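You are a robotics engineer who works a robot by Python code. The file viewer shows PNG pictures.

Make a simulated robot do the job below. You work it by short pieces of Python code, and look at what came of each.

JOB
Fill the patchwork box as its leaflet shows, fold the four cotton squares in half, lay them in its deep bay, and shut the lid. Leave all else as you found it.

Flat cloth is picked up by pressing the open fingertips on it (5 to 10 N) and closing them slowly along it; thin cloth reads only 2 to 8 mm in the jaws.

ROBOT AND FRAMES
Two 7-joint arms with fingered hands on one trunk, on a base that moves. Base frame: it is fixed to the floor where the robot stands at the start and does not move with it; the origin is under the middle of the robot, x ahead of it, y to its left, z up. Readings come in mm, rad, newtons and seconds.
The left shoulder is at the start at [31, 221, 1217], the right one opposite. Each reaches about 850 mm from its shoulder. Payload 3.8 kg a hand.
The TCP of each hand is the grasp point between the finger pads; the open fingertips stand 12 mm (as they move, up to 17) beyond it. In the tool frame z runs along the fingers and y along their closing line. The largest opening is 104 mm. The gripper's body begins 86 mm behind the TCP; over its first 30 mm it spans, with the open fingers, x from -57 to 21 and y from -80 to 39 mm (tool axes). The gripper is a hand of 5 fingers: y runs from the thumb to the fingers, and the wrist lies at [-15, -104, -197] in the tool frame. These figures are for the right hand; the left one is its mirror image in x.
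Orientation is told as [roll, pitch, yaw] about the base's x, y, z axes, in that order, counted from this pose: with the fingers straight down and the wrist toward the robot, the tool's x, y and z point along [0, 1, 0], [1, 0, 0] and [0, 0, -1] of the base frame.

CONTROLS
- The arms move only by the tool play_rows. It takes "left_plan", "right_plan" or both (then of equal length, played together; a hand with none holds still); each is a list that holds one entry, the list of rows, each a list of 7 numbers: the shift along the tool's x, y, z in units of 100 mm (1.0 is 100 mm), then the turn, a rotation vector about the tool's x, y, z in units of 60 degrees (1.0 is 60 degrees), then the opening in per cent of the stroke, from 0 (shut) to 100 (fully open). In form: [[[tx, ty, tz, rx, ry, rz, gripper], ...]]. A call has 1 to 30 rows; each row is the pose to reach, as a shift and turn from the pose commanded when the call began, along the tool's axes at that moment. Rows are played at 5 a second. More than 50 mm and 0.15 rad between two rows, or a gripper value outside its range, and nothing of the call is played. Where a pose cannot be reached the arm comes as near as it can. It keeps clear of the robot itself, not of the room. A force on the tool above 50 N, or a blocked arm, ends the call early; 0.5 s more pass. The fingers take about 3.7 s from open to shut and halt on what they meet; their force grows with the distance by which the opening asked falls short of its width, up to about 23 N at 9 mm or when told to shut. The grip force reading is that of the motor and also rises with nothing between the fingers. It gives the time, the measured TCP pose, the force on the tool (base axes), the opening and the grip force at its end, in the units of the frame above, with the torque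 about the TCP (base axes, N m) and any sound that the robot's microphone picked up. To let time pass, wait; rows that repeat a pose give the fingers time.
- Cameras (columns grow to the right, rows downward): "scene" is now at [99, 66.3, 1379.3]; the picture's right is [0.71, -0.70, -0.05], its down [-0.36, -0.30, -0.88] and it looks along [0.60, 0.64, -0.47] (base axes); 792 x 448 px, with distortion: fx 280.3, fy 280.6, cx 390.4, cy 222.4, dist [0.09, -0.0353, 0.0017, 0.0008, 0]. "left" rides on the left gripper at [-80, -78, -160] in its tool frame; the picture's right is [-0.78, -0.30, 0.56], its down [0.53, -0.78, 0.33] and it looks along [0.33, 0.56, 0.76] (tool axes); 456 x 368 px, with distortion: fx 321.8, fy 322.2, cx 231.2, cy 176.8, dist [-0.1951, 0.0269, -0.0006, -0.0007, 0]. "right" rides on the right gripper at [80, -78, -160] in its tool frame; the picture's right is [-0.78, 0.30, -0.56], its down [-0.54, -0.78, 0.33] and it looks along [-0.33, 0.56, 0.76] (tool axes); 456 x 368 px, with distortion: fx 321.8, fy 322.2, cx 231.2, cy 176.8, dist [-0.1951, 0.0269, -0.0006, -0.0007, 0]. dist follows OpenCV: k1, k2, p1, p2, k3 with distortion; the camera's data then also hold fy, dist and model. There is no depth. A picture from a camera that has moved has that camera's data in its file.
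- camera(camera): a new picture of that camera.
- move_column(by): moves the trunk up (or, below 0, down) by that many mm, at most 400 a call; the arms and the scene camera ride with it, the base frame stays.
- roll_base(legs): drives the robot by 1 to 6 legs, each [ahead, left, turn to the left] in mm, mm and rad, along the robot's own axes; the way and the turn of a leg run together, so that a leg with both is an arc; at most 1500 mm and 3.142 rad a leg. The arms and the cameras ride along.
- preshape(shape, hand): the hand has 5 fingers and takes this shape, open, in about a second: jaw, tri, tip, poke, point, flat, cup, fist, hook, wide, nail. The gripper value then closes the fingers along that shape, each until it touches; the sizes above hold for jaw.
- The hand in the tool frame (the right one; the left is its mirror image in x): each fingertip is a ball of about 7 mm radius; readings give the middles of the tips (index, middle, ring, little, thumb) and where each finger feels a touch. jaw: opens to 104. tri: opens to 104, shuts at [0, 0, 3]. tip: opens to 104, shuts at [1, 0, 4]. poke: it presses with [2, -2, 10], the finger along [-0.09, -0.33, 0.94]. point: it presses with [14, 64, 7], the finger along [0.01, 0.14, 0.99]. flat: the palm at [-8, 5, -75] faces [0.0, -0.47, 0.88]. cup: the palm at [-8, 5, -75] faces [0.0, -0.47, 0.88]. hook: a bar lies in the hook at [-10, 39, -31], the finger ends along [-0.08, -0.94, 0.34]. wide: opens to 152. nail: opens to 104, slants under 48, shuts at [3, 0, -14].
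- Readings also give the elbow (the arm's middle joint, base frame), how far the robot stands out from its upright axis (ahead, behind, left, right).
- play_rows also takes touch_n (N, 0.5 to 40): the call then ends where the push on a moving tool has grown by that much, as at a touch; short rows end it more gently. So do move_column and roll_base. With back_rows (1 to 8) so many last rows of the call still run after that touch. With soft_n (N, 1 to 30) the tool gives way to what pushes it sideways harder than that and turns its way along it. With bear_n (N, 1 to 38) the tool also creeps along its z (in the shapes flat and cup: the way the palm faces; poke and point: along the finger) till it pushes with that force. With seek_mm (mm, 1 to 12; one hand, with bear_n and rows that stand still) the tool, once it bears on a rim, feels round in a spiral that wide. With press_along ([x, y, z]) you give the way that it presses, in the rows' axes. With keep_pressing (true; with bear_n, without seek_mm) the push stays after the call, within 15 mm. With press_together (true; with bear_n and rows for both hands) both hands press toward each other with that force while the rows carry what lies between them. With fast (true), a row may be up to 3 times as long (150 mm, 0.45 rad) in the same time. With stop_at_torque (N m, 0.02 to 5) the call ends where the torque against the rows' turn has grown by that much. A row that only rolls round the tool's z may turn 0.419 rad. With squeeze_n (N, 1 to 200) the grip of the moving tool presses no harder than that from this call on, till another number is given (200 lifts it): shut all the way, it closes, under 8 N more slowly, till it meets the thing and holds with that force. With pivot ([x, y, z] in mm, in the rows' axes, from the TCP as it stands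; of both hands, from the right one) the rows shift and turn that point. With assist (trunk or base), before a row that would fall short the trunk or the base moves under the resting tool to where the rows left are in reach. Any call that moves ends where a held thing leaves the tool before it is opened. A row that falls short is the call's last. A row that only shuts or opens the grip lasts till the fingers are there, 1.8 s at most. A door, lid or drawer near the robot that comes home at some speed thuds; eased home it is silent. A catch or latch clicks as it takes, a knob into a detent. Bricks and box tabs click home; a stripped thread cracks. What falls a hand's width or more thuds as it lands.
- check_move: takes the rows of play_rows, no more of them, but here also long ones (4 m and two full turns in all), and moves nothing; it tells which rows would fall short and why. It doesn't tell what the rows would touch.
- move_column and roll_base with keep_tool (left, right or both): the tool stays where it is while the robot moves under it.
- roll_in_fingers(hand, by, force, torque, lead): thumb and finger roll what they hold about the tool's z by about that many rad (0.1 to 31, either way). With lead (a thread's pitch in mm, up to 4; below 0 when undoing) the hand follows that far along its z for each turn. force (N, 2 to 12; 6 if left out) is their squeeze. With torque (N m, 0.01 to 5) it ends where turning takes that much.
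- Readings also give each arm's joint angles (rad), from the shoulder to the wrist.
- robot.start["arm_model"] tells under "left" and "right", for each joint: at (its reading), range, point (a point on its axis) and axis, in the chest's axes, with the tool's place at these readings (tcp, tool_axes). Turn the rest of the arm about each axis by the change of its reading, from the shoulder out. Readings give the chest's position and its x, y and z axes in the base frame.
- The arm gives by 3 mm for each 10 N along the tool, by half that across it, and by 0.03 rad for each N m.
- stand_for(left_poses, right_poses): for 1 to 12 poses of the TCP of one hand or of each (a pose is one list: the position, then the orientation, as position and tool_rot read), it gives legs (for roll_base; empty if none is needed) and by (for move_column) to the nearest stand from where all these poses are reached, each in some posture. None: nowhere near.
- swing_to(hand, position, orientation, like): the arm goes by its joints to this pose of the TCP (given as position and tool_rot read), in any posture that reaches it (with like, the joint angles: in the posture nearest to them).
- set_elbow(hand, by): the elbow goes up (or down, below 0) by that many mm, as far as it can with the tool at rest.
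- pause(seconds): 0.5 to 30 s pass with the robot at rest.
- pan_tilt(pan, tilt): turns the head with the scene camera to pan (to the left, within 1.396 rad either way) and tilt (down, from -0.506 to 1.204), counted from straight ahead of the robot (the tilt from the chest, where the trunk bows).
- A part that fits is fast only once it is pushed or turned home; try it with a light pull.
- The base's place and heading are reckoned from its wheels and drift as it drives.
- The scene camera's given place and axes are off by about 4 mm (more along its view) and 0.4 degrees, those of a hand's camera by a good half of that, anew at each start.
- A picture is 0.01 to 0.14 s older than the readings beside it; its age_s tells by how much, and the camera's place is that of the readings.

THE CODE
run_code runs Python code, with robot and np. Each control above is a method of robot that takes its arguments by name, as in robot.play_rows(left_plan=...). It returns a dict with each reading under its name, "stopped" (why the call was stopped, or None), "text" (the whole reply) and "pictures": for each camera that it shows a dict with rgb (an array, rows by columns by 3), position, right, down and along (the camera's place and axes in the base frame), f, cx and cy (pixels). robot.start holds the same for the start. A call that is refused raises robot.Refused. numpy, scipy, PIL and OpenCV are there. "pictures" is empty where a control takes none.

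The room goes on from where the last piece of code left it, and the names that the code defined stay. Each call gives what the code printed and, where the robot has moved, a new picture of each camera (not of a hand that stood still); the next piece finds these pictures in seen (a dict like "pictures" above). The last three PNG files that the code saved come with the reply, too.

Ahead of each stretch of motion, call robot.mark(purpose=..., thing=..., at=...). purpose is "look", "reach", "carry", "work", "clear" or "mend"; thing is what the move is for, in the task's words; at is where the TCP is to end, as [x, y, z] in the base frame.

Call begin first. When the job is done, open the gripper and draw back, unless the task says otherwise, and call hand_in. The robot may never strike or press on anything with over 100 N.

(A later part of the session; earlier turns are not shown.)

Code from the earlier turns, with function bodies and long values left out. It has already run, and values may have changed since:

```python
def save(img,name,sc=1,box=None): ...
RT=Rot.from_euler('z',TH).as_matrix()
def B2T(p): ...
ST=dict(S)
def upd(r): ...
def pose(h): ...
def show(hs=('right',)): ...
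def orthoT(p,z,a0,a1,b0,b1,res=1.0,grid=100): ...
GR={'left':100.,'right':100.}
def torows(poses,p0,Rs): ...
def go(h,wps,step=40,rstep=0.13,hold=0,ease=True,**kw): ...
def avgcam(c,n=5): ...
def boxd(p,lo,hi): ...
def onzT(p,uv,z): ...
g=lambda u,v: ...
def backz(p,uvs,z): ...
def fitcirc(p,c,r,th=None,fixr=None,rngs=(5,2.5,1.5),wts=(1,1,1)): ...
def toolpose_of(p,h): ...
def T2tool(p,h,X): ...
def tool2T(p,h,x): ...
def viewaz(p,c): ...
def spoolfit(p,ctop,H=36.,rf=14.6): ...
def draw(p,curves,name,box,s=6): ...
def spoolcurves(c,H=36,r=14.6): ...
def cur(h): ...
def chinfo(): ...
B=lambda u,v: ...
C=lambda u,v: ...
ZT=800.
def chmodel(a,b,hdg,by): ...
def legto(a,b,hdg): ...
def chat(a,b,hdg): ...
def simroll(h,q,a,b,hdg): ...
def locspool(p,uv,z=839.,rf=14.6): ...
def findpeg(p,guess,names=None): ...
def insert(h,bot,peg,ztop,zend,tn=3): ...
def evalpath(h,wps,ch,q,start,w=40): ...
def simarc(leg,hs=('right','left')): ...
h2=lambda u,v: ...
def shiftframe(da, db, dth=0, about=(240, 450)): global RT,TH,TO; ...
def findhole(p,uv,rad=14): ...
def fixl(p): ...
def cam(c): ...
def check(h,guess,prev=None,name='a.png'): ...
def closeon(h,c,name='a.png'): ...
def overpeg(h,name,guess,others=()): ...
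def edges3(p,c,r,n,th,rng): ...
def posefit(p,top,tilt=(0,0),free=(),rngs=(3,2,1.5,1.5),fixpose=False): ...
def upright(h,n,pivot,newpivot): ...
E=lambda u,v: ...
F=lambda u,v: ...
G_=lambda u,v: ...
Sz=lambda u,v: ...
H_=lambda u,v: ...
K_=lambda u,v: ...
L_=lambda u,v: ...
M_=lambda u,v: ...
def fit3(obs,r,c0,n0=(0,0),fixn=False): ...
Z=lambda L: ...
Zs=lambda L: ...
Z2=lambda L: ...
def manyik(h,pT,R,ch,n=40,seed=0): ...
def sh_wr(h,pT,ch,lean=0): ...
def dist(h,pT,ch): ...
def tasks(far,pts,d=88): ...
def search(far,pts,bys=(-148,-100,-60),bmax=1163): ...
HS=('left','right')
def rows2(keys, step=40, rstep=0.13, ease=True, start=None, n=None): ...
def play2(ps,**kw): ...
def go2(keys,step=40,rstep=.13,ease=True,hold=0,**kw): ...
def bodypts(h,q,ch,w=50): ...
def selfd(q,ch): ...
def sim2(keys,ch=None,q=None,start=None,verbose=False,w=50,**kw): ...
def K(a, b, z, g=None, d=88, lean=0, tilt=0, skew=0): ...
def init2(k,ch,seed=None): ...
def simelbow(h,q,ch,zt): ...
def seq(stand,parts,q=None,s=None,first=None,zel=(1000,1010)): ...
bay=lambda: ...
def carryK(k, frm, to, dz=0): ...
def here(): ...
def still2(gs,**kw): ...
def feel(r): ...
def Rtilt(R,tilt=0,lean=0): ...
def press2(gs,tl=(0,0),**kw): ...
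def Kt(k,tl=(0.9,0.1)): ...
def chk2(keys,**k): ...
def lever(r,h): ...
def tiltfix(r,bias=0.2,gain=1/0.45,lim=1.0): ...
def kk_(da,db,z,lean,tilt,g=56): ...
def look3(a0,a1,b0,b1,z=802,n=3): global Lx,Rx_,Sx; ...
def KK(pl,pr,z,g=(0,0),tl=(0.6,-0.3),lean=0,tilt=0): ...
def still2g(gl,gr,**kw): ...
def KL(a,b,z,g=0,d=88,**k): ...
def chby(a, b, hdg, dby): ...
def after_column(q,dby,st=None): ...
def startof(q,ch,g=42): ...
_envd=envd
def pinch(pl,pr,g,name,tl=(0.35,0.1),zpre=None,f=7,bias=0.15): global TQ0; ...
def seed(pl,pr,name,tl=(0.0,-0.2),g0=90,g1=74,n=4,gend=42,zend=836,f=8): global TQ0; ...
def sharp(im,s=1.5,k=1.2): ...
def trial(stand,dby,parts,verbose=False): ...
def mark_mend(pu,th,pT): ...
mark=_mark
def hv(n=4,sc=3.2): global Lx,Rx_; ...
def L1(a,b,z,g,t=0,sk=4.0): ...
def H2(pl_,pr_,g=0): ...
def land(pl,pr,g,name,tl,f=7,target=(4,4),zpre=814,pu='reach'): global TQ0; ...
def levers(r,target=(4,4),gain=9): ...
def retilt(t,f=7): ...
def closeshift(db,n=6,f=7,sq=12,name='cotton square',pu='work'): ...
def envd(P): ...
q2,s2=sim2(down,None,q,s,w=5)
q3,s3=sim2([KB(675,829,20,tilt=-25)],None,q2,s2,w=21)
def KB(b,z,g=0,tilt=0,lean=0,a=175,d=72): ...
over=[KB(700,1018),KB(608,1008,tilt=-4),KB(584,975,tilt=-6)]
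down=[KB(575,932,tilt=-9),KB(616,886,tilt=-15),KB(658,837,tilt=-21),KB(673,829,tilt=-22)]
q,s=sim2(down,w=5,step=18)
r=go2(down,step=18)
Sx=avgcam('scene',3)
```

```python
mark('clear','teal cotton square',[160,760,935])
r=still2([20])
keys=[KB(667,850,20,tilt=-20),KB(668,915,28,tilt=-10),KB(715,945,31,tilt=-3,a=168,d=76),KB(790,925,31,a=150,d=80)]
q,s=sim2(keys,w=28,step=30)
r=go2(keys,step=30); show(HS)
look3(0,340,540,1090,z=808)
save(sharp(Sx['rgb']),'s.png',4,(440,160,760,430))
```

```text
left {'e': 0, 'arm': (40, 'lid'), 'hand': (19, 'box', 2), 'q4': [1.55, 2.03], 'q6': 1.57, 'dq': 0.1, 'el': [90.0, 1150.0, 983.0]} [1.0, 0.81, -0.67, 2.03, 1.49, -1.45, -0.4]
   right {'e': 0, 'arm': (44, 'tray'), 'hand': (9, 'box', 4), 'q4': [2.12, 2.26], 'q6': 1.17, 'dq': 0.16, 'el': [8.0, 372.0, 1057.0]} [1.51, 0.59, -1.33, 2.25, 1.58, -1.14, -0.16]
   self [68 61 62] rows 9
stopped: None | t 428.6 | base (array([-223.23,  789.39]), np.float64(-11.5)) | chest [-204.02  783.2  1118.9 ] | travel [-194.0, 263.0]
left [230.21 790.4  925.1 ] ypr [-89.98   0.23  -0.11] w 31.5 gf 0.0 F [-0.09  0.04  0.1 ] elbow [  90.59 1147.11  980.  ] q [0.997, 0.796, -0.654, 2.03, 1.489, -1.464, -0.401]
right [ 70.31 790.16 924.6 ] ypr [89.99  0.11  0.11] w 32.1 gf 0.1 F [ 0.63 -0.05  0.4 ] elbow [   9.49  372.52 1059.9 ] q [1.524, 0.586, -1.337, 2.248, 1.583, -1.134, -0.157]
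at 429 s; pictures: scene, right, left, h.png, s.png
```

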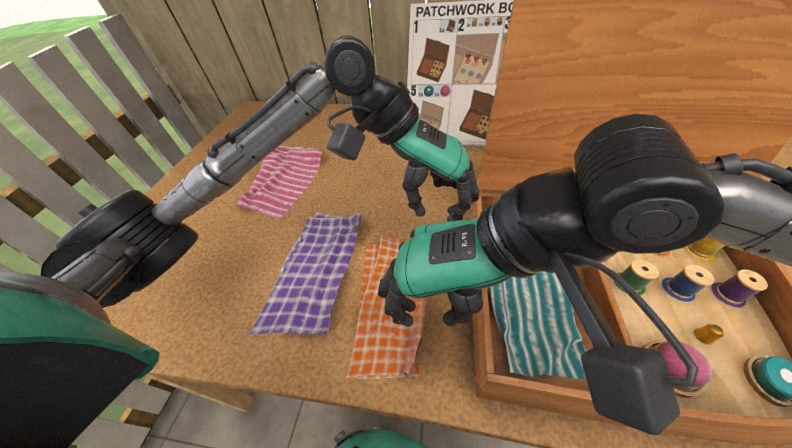

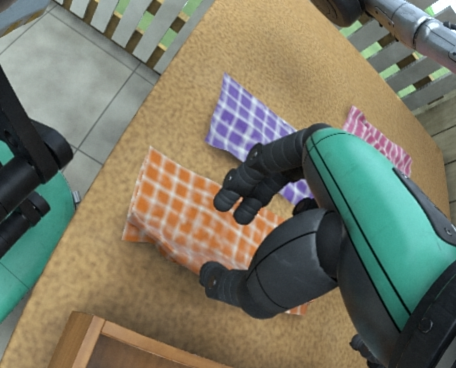

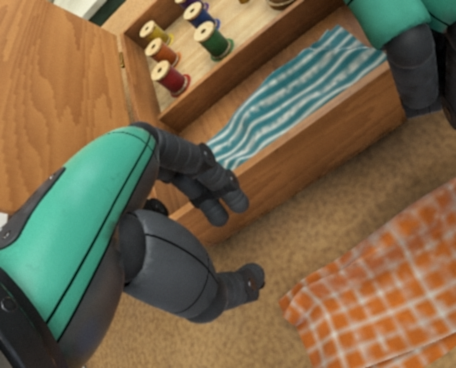

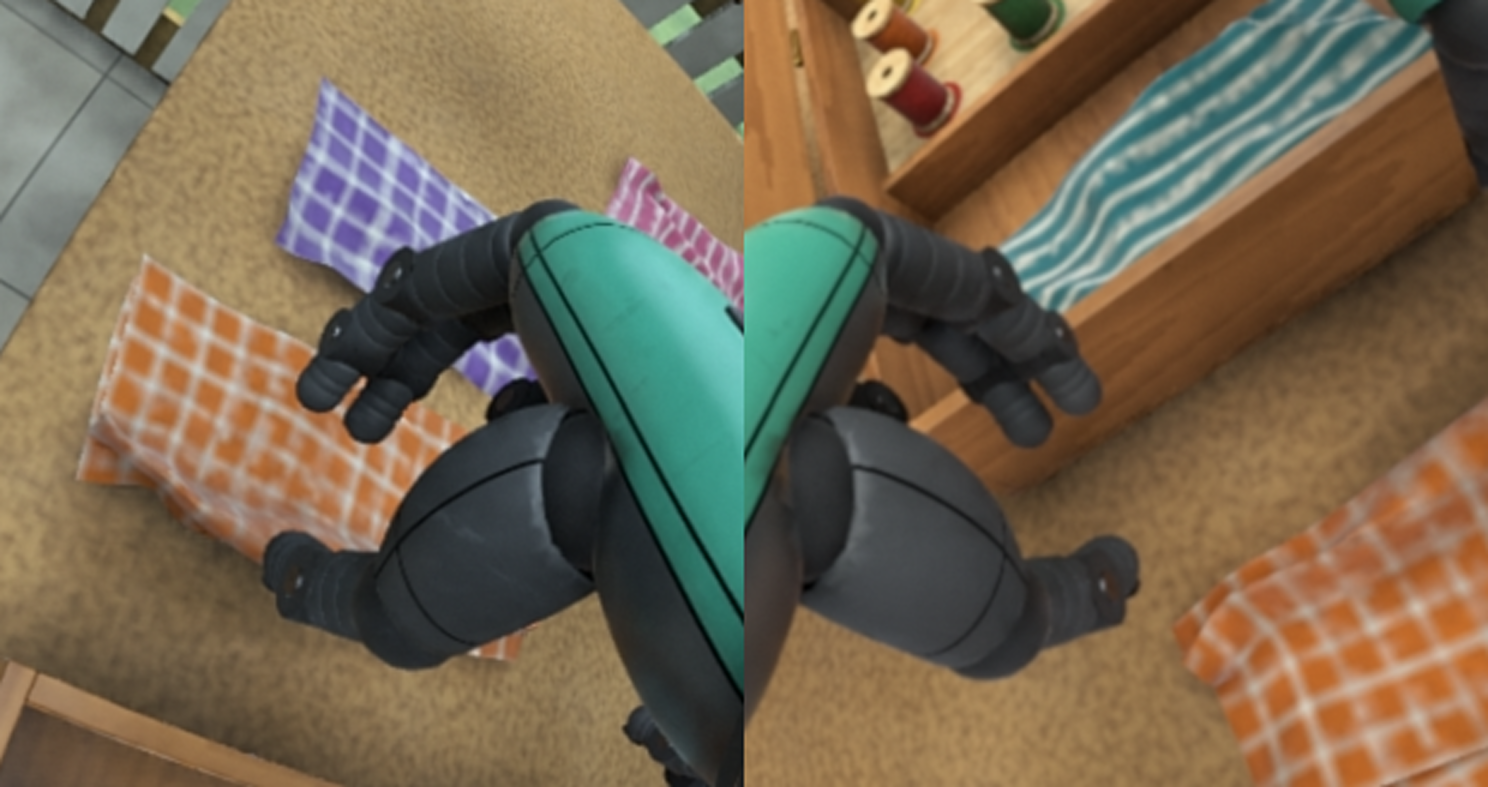

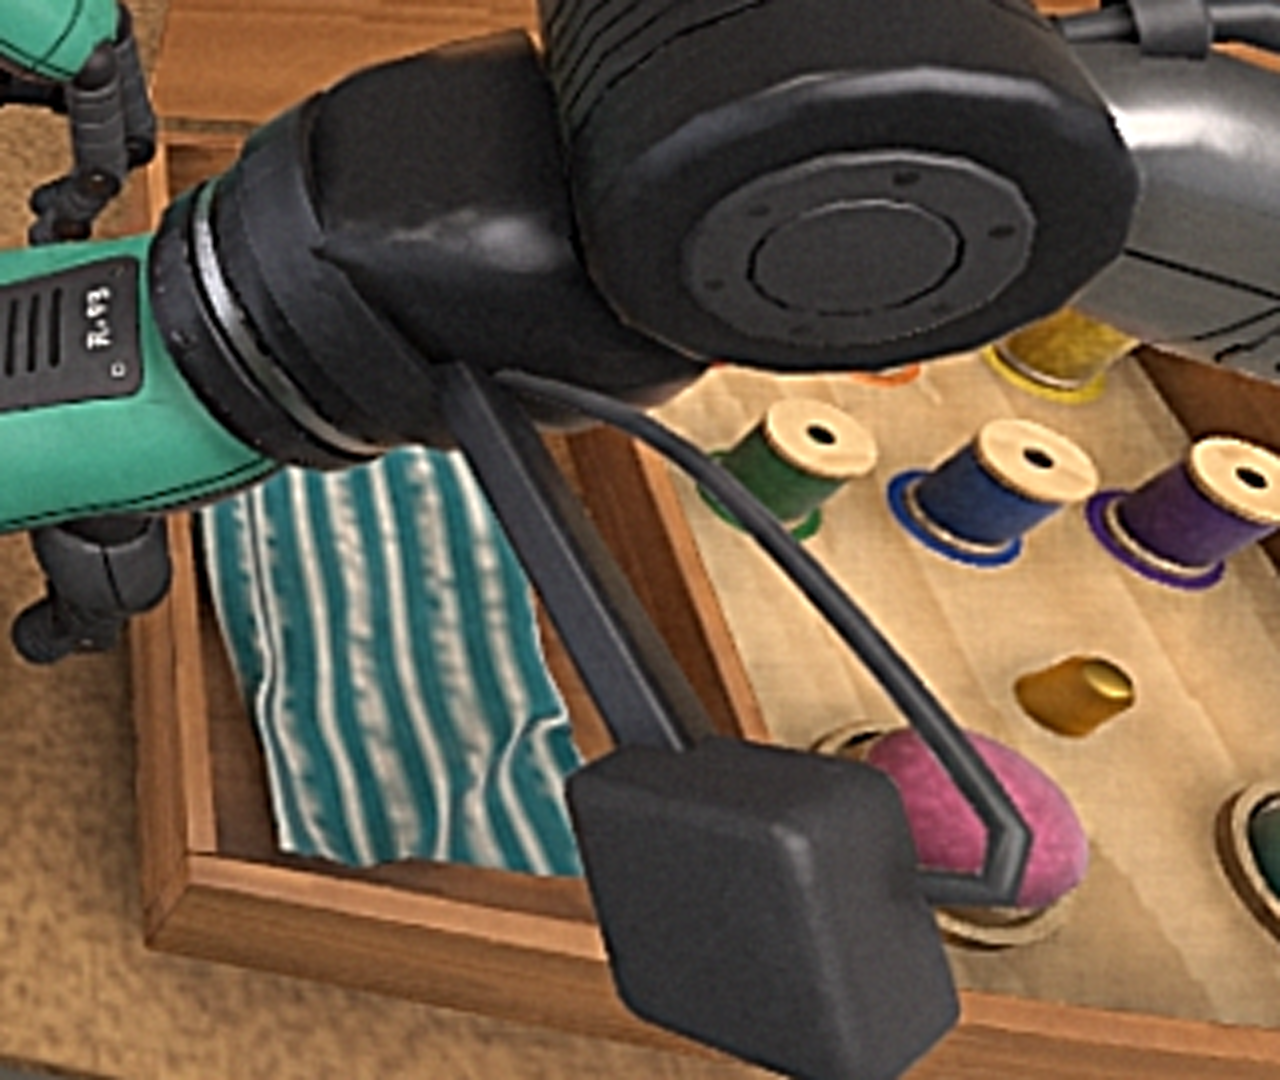

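```python
Lx=avgcam('left',8); Rx_=avgcam('right',8)
save(np.hstack([sharp(orthoT(p_,806,0,300,750,940,0.33,20),3) for p_ in (Sx,Rx_,Lx)]),'o.png')
save(np.hstack([sharp(Rx_['rgb'][130:330,100:320]),sharp(Lx['rgb'][168:368,260:456])]),'h.png',4.5)
save(np.hstack([sharp(orthoT(p_,812,20,340,540,730,0.4,20),3) for p_ in (Sx,Lx)]),'s.png')
print(B2T(Sx['position']),B2T(Rx_['position']),B2T(Lx['position']))
```

```text
[ -65.76  788.49 1241.5 ] [  -9.98  713.11 1085.3 ] [ 149.46  867.35 1085.27]
at 429 s; pictures: o.png, h.png, s.png
```

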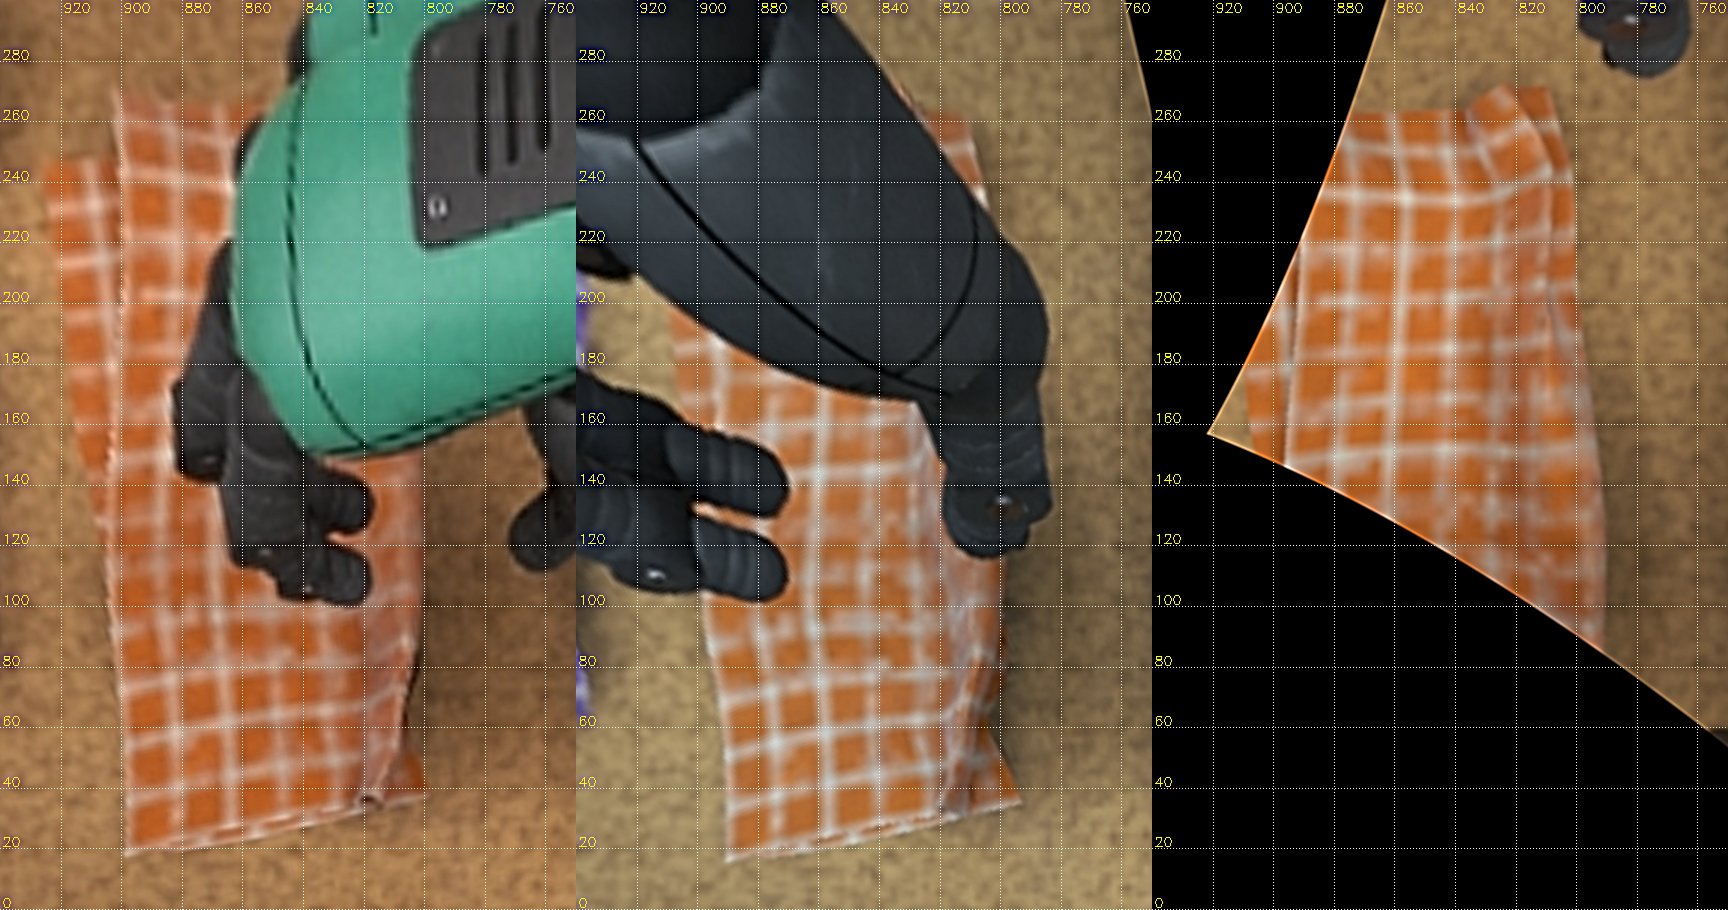

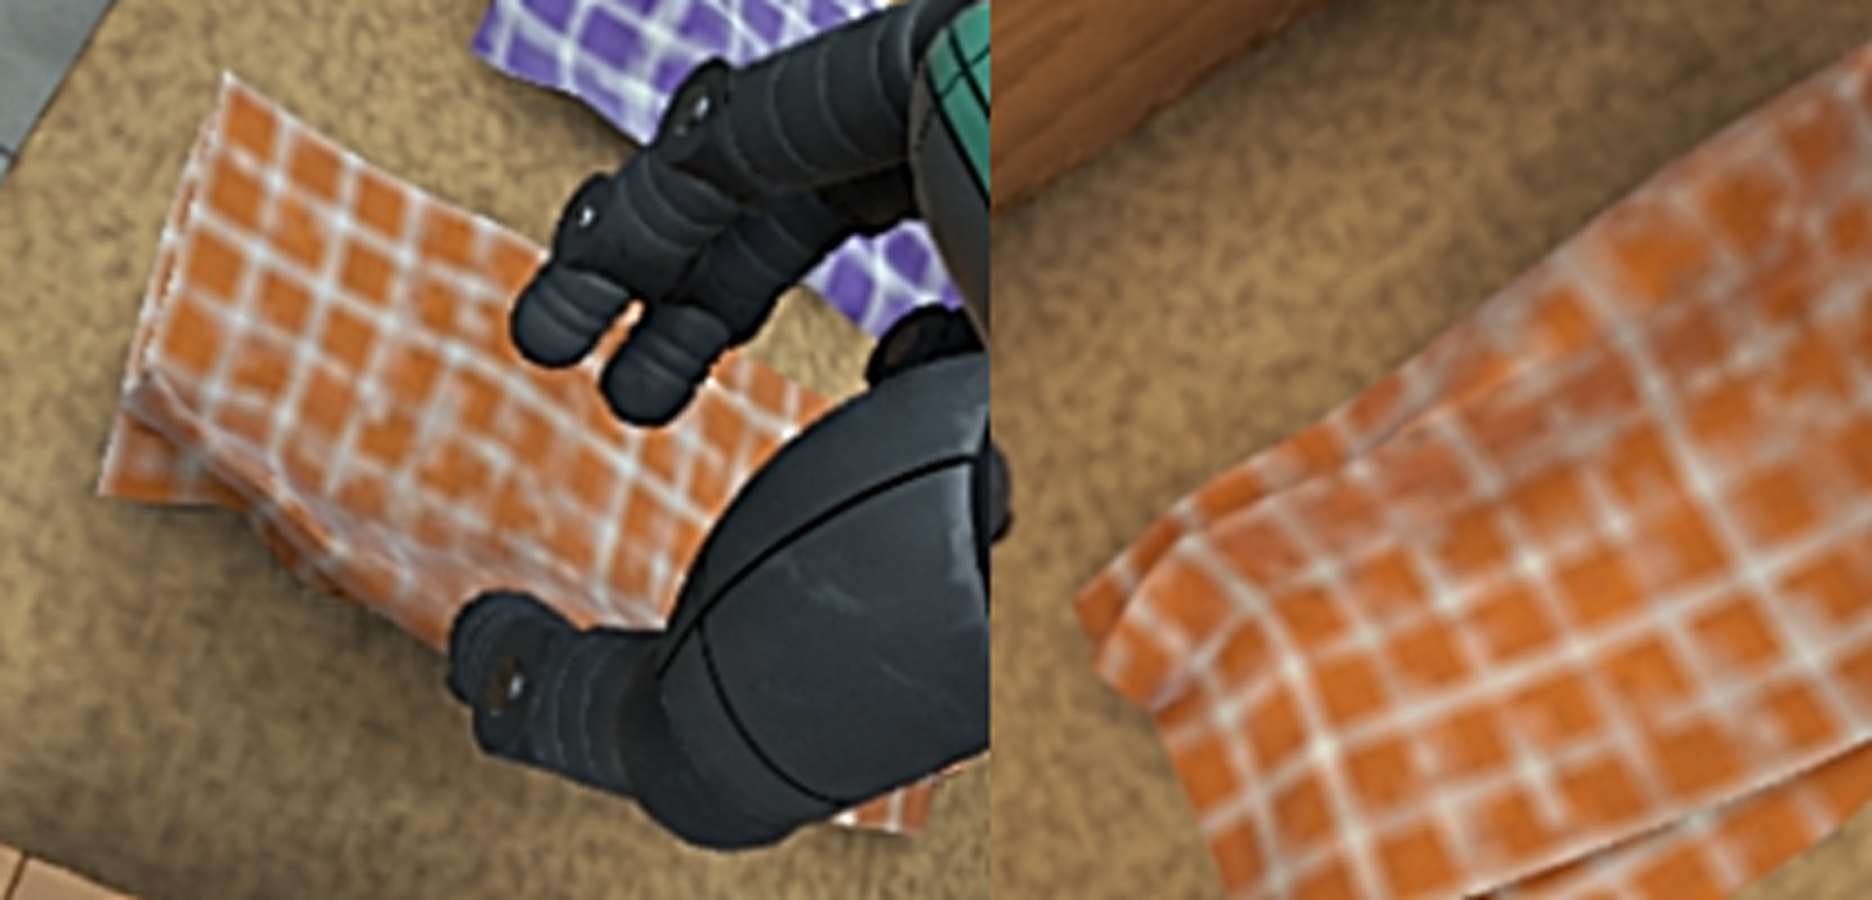

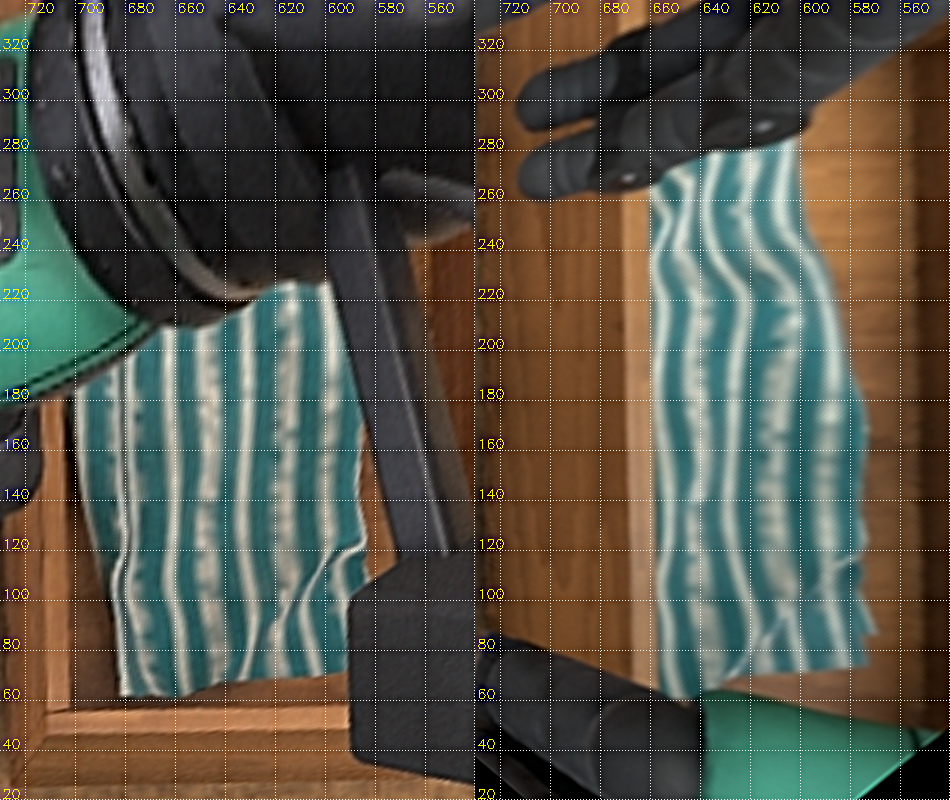

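```python
tl=(0.0,0.0)
keys=[KK((228,795),(72,790),880,(18,17),tl),KK((228,793),(72,788),838,(18,17),tl),KK((228,799),(72,794),826,(18,17),tl),KK((228,805),(72,800),815,(18,17),tl)]
q,s=sim2(keys,w=18,step=14)
mark('reach','orange cotton square',[150,802,811])
r=go2(keys[:2],step=25); r=go2(keys[2:],step=8)
TQ0={h:RT.T@np.array(ST[h+'_wrist_torque']) for h in HS}
r=still2g([18]*4,[17]*4,bear_n=5); t=levers(r,target=(-2,-2)); show(HS); hv()
```

```text
left {'e': 0, 'arm': (82, 'table'), 'hand': (20, 'box', 5), 'q4': [2.02, 2.05], 'q6': 1.45, 'dq': 0.03, 'el': [49.0, 1172.0, 954.0]} [0.75, 0.87, -0.71, 2.02, 1.36, -1.23, -0.54]
   right {'e': 0, 'arm': (41, 'box'), 'hand': (23, 'box', 8), 'q4': [2.16, 2.24], 'q6': 1.13, 'dq': 0.03, 'el': [-2.0, 380.0, 1010.0]} [1.35, 0.57, -1.53, 2.16, 1.36, -0.99, -0.28]
   self [ 73 114  65] rows 10
   left lever 5 F 5.4 z 811.0 -> tilt -0.32 [0, 4]
   right lever -5 F 2.9 z 812.0 -> tilt 0.07 []
stopped: None | t 432.9 | base (array([-223.23,  789.39]), np.float64(-11.5)) | chest [-204.72  783.6  1119.8 ] | travel [-194.0, 263.0]
left [228.17 805.28 811.  ] ypr [-88.03   0.     0.11] w 18.8 gf 0.1 F [-0.4  0.6  5.4] elbow [  48.45 1172.71  955.1 ] q [0.752, 0.874, -0.724, 2.009, 1.358, -1.218, -0.541]
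right [ 71.21 800.21 812.  ] ypr [92.11  0.    0.  ] w 18.1 gf 0.1 F [0.61 0.93 2.9 ] elbow [  -4.57  380.34 1006.2 ] q [1.325, 0.567, -1.518, 2.155, 1.346, -0.993, -0.293]
at 433 s; pictures: scene, right, left, h.png
```

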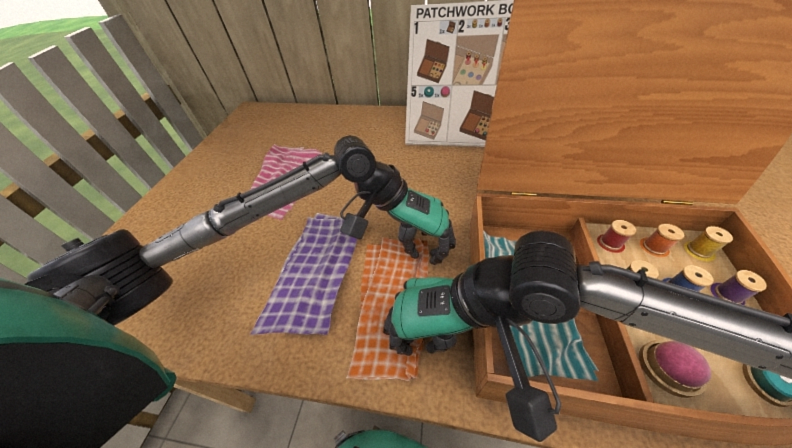

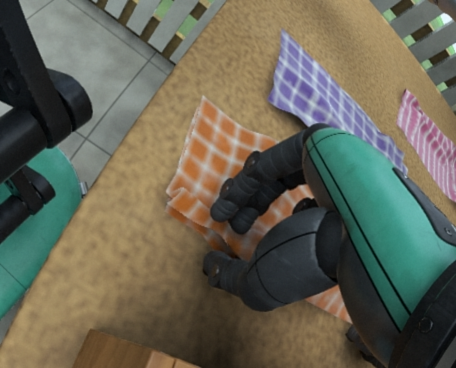

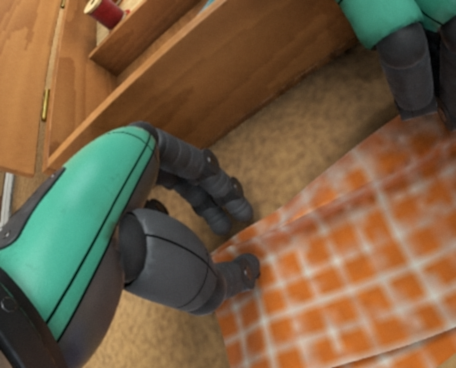

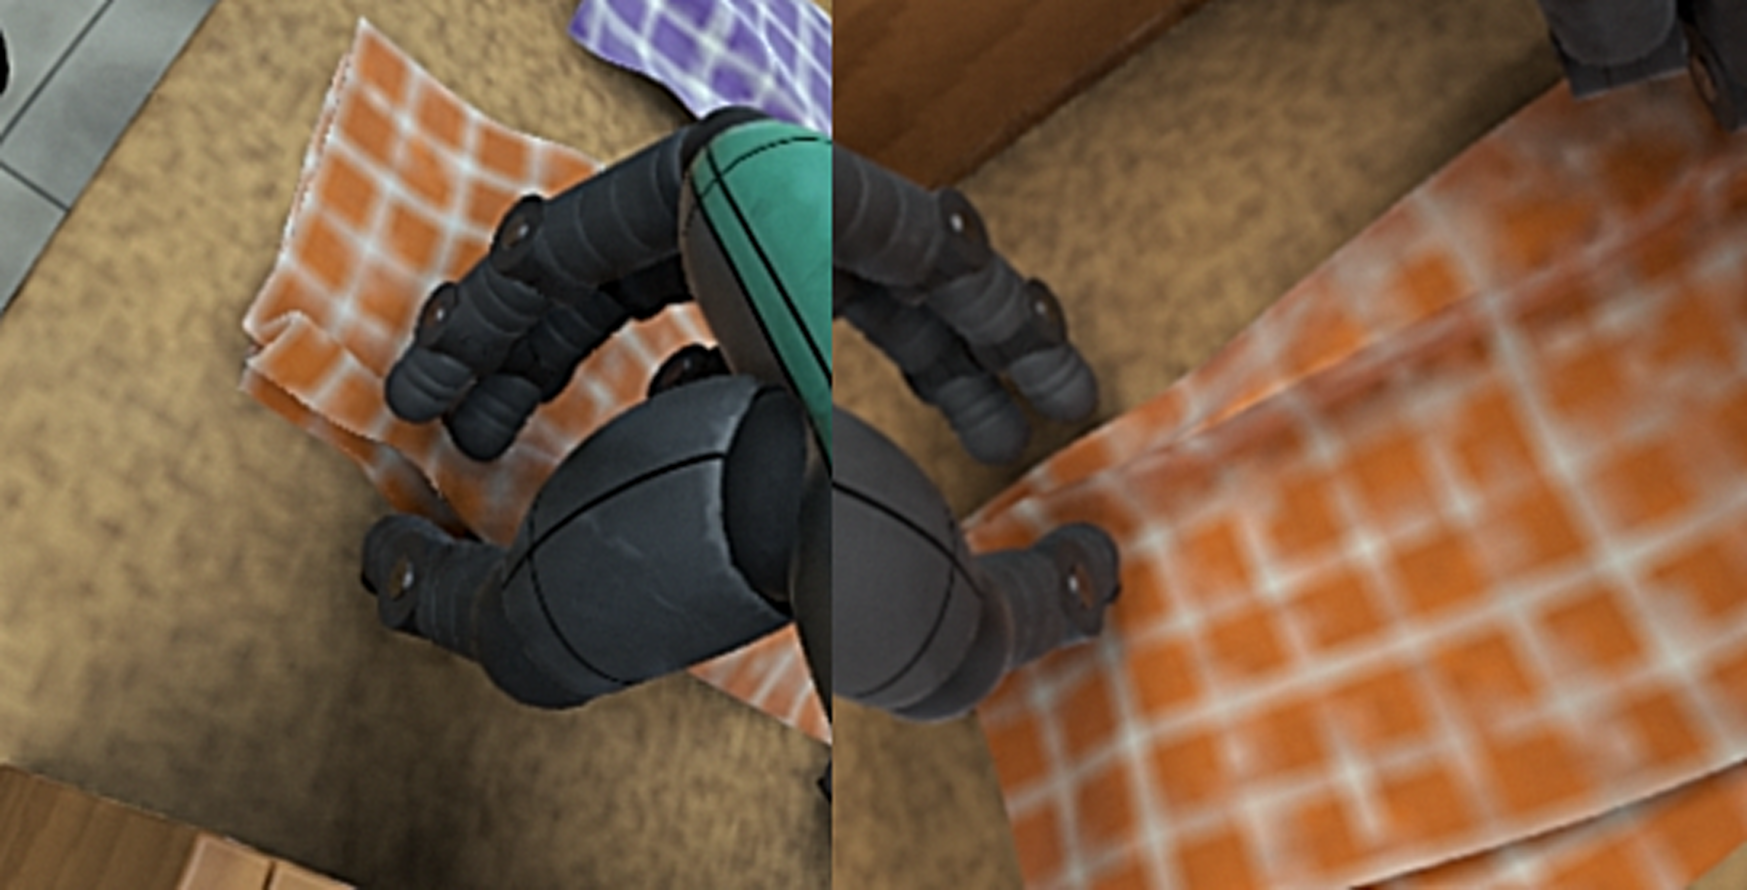

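```python
mark('work','orange cotton square',[228,805,811])
p,R=pose('left'); v=RT@np.array([0,1.,0]); Rt=Rtilt(R,0.4)
rows=torows([(p+v*12*(i+1)/5,Rt,18+23*(i+1)/5) for i in range(5)]+[(p+v*12,Rt,41)],p,R)
r=upd(robot.play_rows(left_plan=[rows],bear_n=4)); GR['left']=41; show(('left',)); hv()
```

```text
stopped: None | t 434.6 | base (array([-223.23,  789.39]), np.float64(-11.5)) | chest [-204.89  783.45 1119.7 ] | travel [-194.0, 263.0]
left [228.24 816.98 811.2 ] ypr [-87.97  -0.4    0.17] w 45.9 gf 0.1 F [-0.28 -1.18  6.3 ] elbow [  41.49 1182.18  959.  ] q [0.726, 0.915, -0.7, 2.021, 1.388, -1.201, -0.569]
at 435 s; pictures: scene, left, h.png
```

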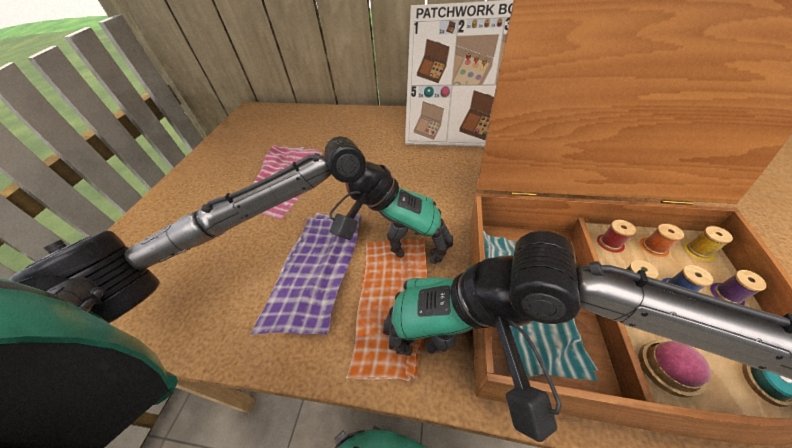

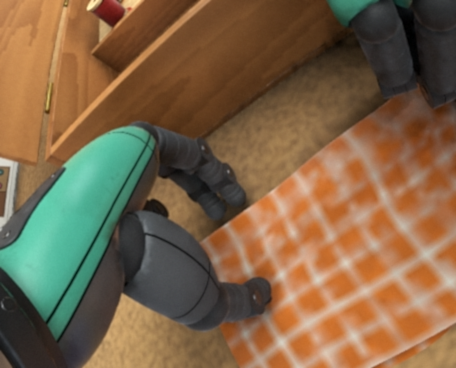

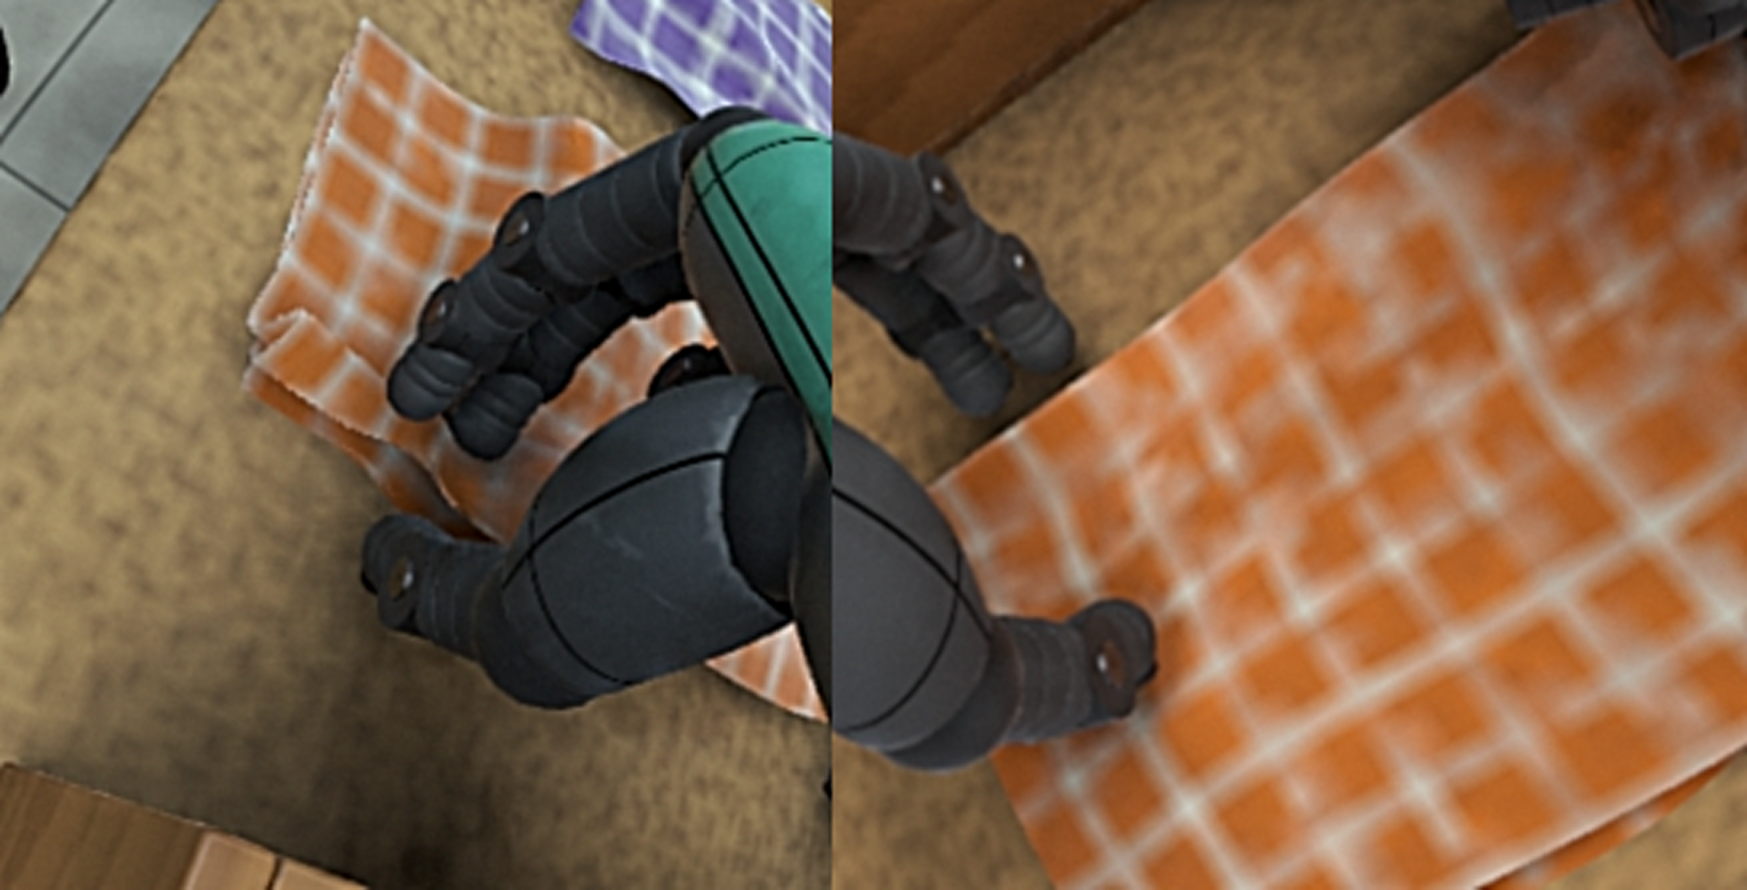

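```python
print(onzT(Lx,(215,247),803) if False else '', [np.round(x) for x in (onzT(Lx,(170+(1085-832)/3.2,90+372/3.2),804),onzT(Lx,(170+(1000-832)/3.2,90+437/3.2),804))])
keys=[{'left':L1(228,816,820,38,0.3,2)},{'left':L1(226,811,821,28,0.3,2)},{'left':L1(226,810,814,28,0.3,2)}]
q,s=sim2(keys,step=6,w=28)
r=go('left',[k['left'] for k in keys],step=5)
TQ0['left']=RT.T@np.array(ST['left_wrist_torque'])
r=still2g([28]*3,[17]*3,bear_n=6); t=levers(r,target=(-4,-2)); hv()
```

```text
[array([217., 798., 804.]), array([240., 801., 804.])]
   left {'e': 0, 'arm': (86, 'table'), 'hand': (999,), 'q4': [2.02, 2.03], 'q6': 1.22, 'dq': 0.02, 'el': [45.0, 1178.0, 958.0]} [0.74, 0.9, -0.71, 2.02, 1.38, -1.21, -0.55]
   right {'e': 0, 'arm': (38, 'box'), 'hand': (999,), 'q4': [2.15, 2.15], 'q6': 0.99, 'dq': 0, 'el': [-5.0, 381.0, 1005.0]} [1.32, 0.57, -1.52, 2.15, 1.35, -0.99, -0.29]
   self [ 77 121  86] rows 5
   left lever 23 F 6.8 z 811.2 -> tilt -1.50 [0]
   right lever 10 F 5.1 z 811.4 -> tilt -0.57 []
at 438 s; pictures: scene, left, h.png
```

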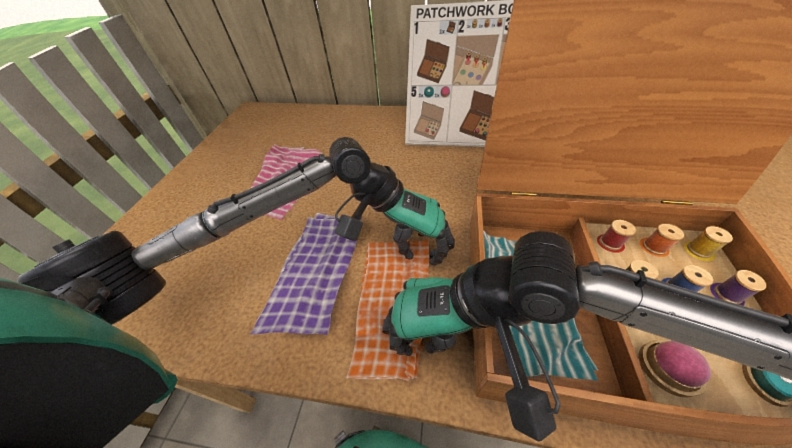

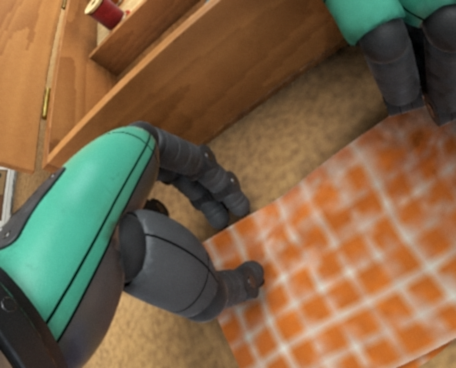

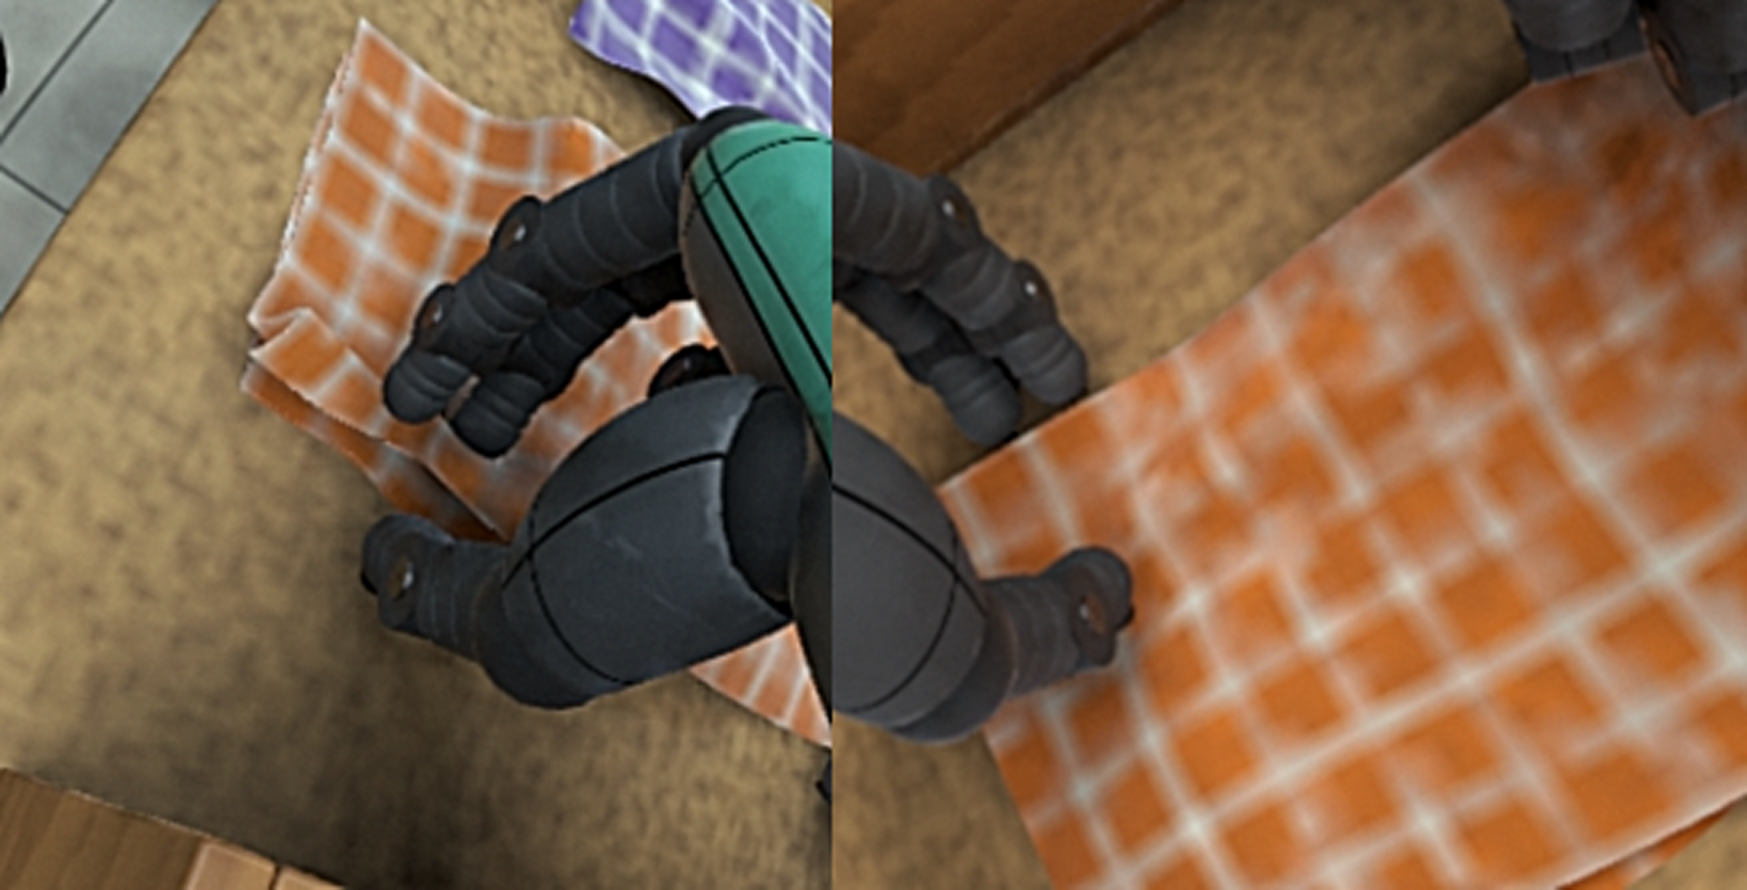

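```python
r=retilt([-0.7,-0.4],f=5); t=levers(r,target=(-4,-2))
r=closeshift((5,2),n=5,f=5,sq=18,name='orange cotton square'); hv()
```

```text
left lever 18 F 5.6 z 811.4 -> tilt -1.09 [0]
   right lever -6 F 3.7 z 810.7 -> tilt 0.13 []
stopped: None | t 440.3 | base (array([-223.19,  789.48]), np.float64(-11.5)) | chest [-204.96  783.81 1119.8 ] | travel [-194.0, 263.0]
left [225.03 815.3  810.8 ] ypr [-87.92   0.17  -0.23] w 0.0 gf 18.2 F [-2.34  0.12  5.4 ] elbow [  42.89 1180.61  957.9 ] q [0.731, 0.906, -0.707, 2.025, 1.379, -1.215, -0.552]
right [ 72.61 802.76 811.5 ] ypr [91.99 -0.52 -0.11] w 0.0 gf 17.9 F [2.62 2.58 4.2 ] elbow [  -4.18  381.26 1004.1 ] q [1.319, 0.564, -1.517, 2.149, 1.344, -0.986, -0.297]
  left touch [] tq [0.06 0.04 0.03] tips [[-3.0, 2.5, 3.8], [8.7, 0.8, 3.7], [1.2, -11.6, 2.8]]
  right touch [] tq [-0.02  0.12  0.07] tips [[6.5, 2.0, 3.5], [-5.7, 5.2, 5.1], [1.9, -5.8, 2.5]]
at 441 s; pictures: scene, right, left, h.png
```

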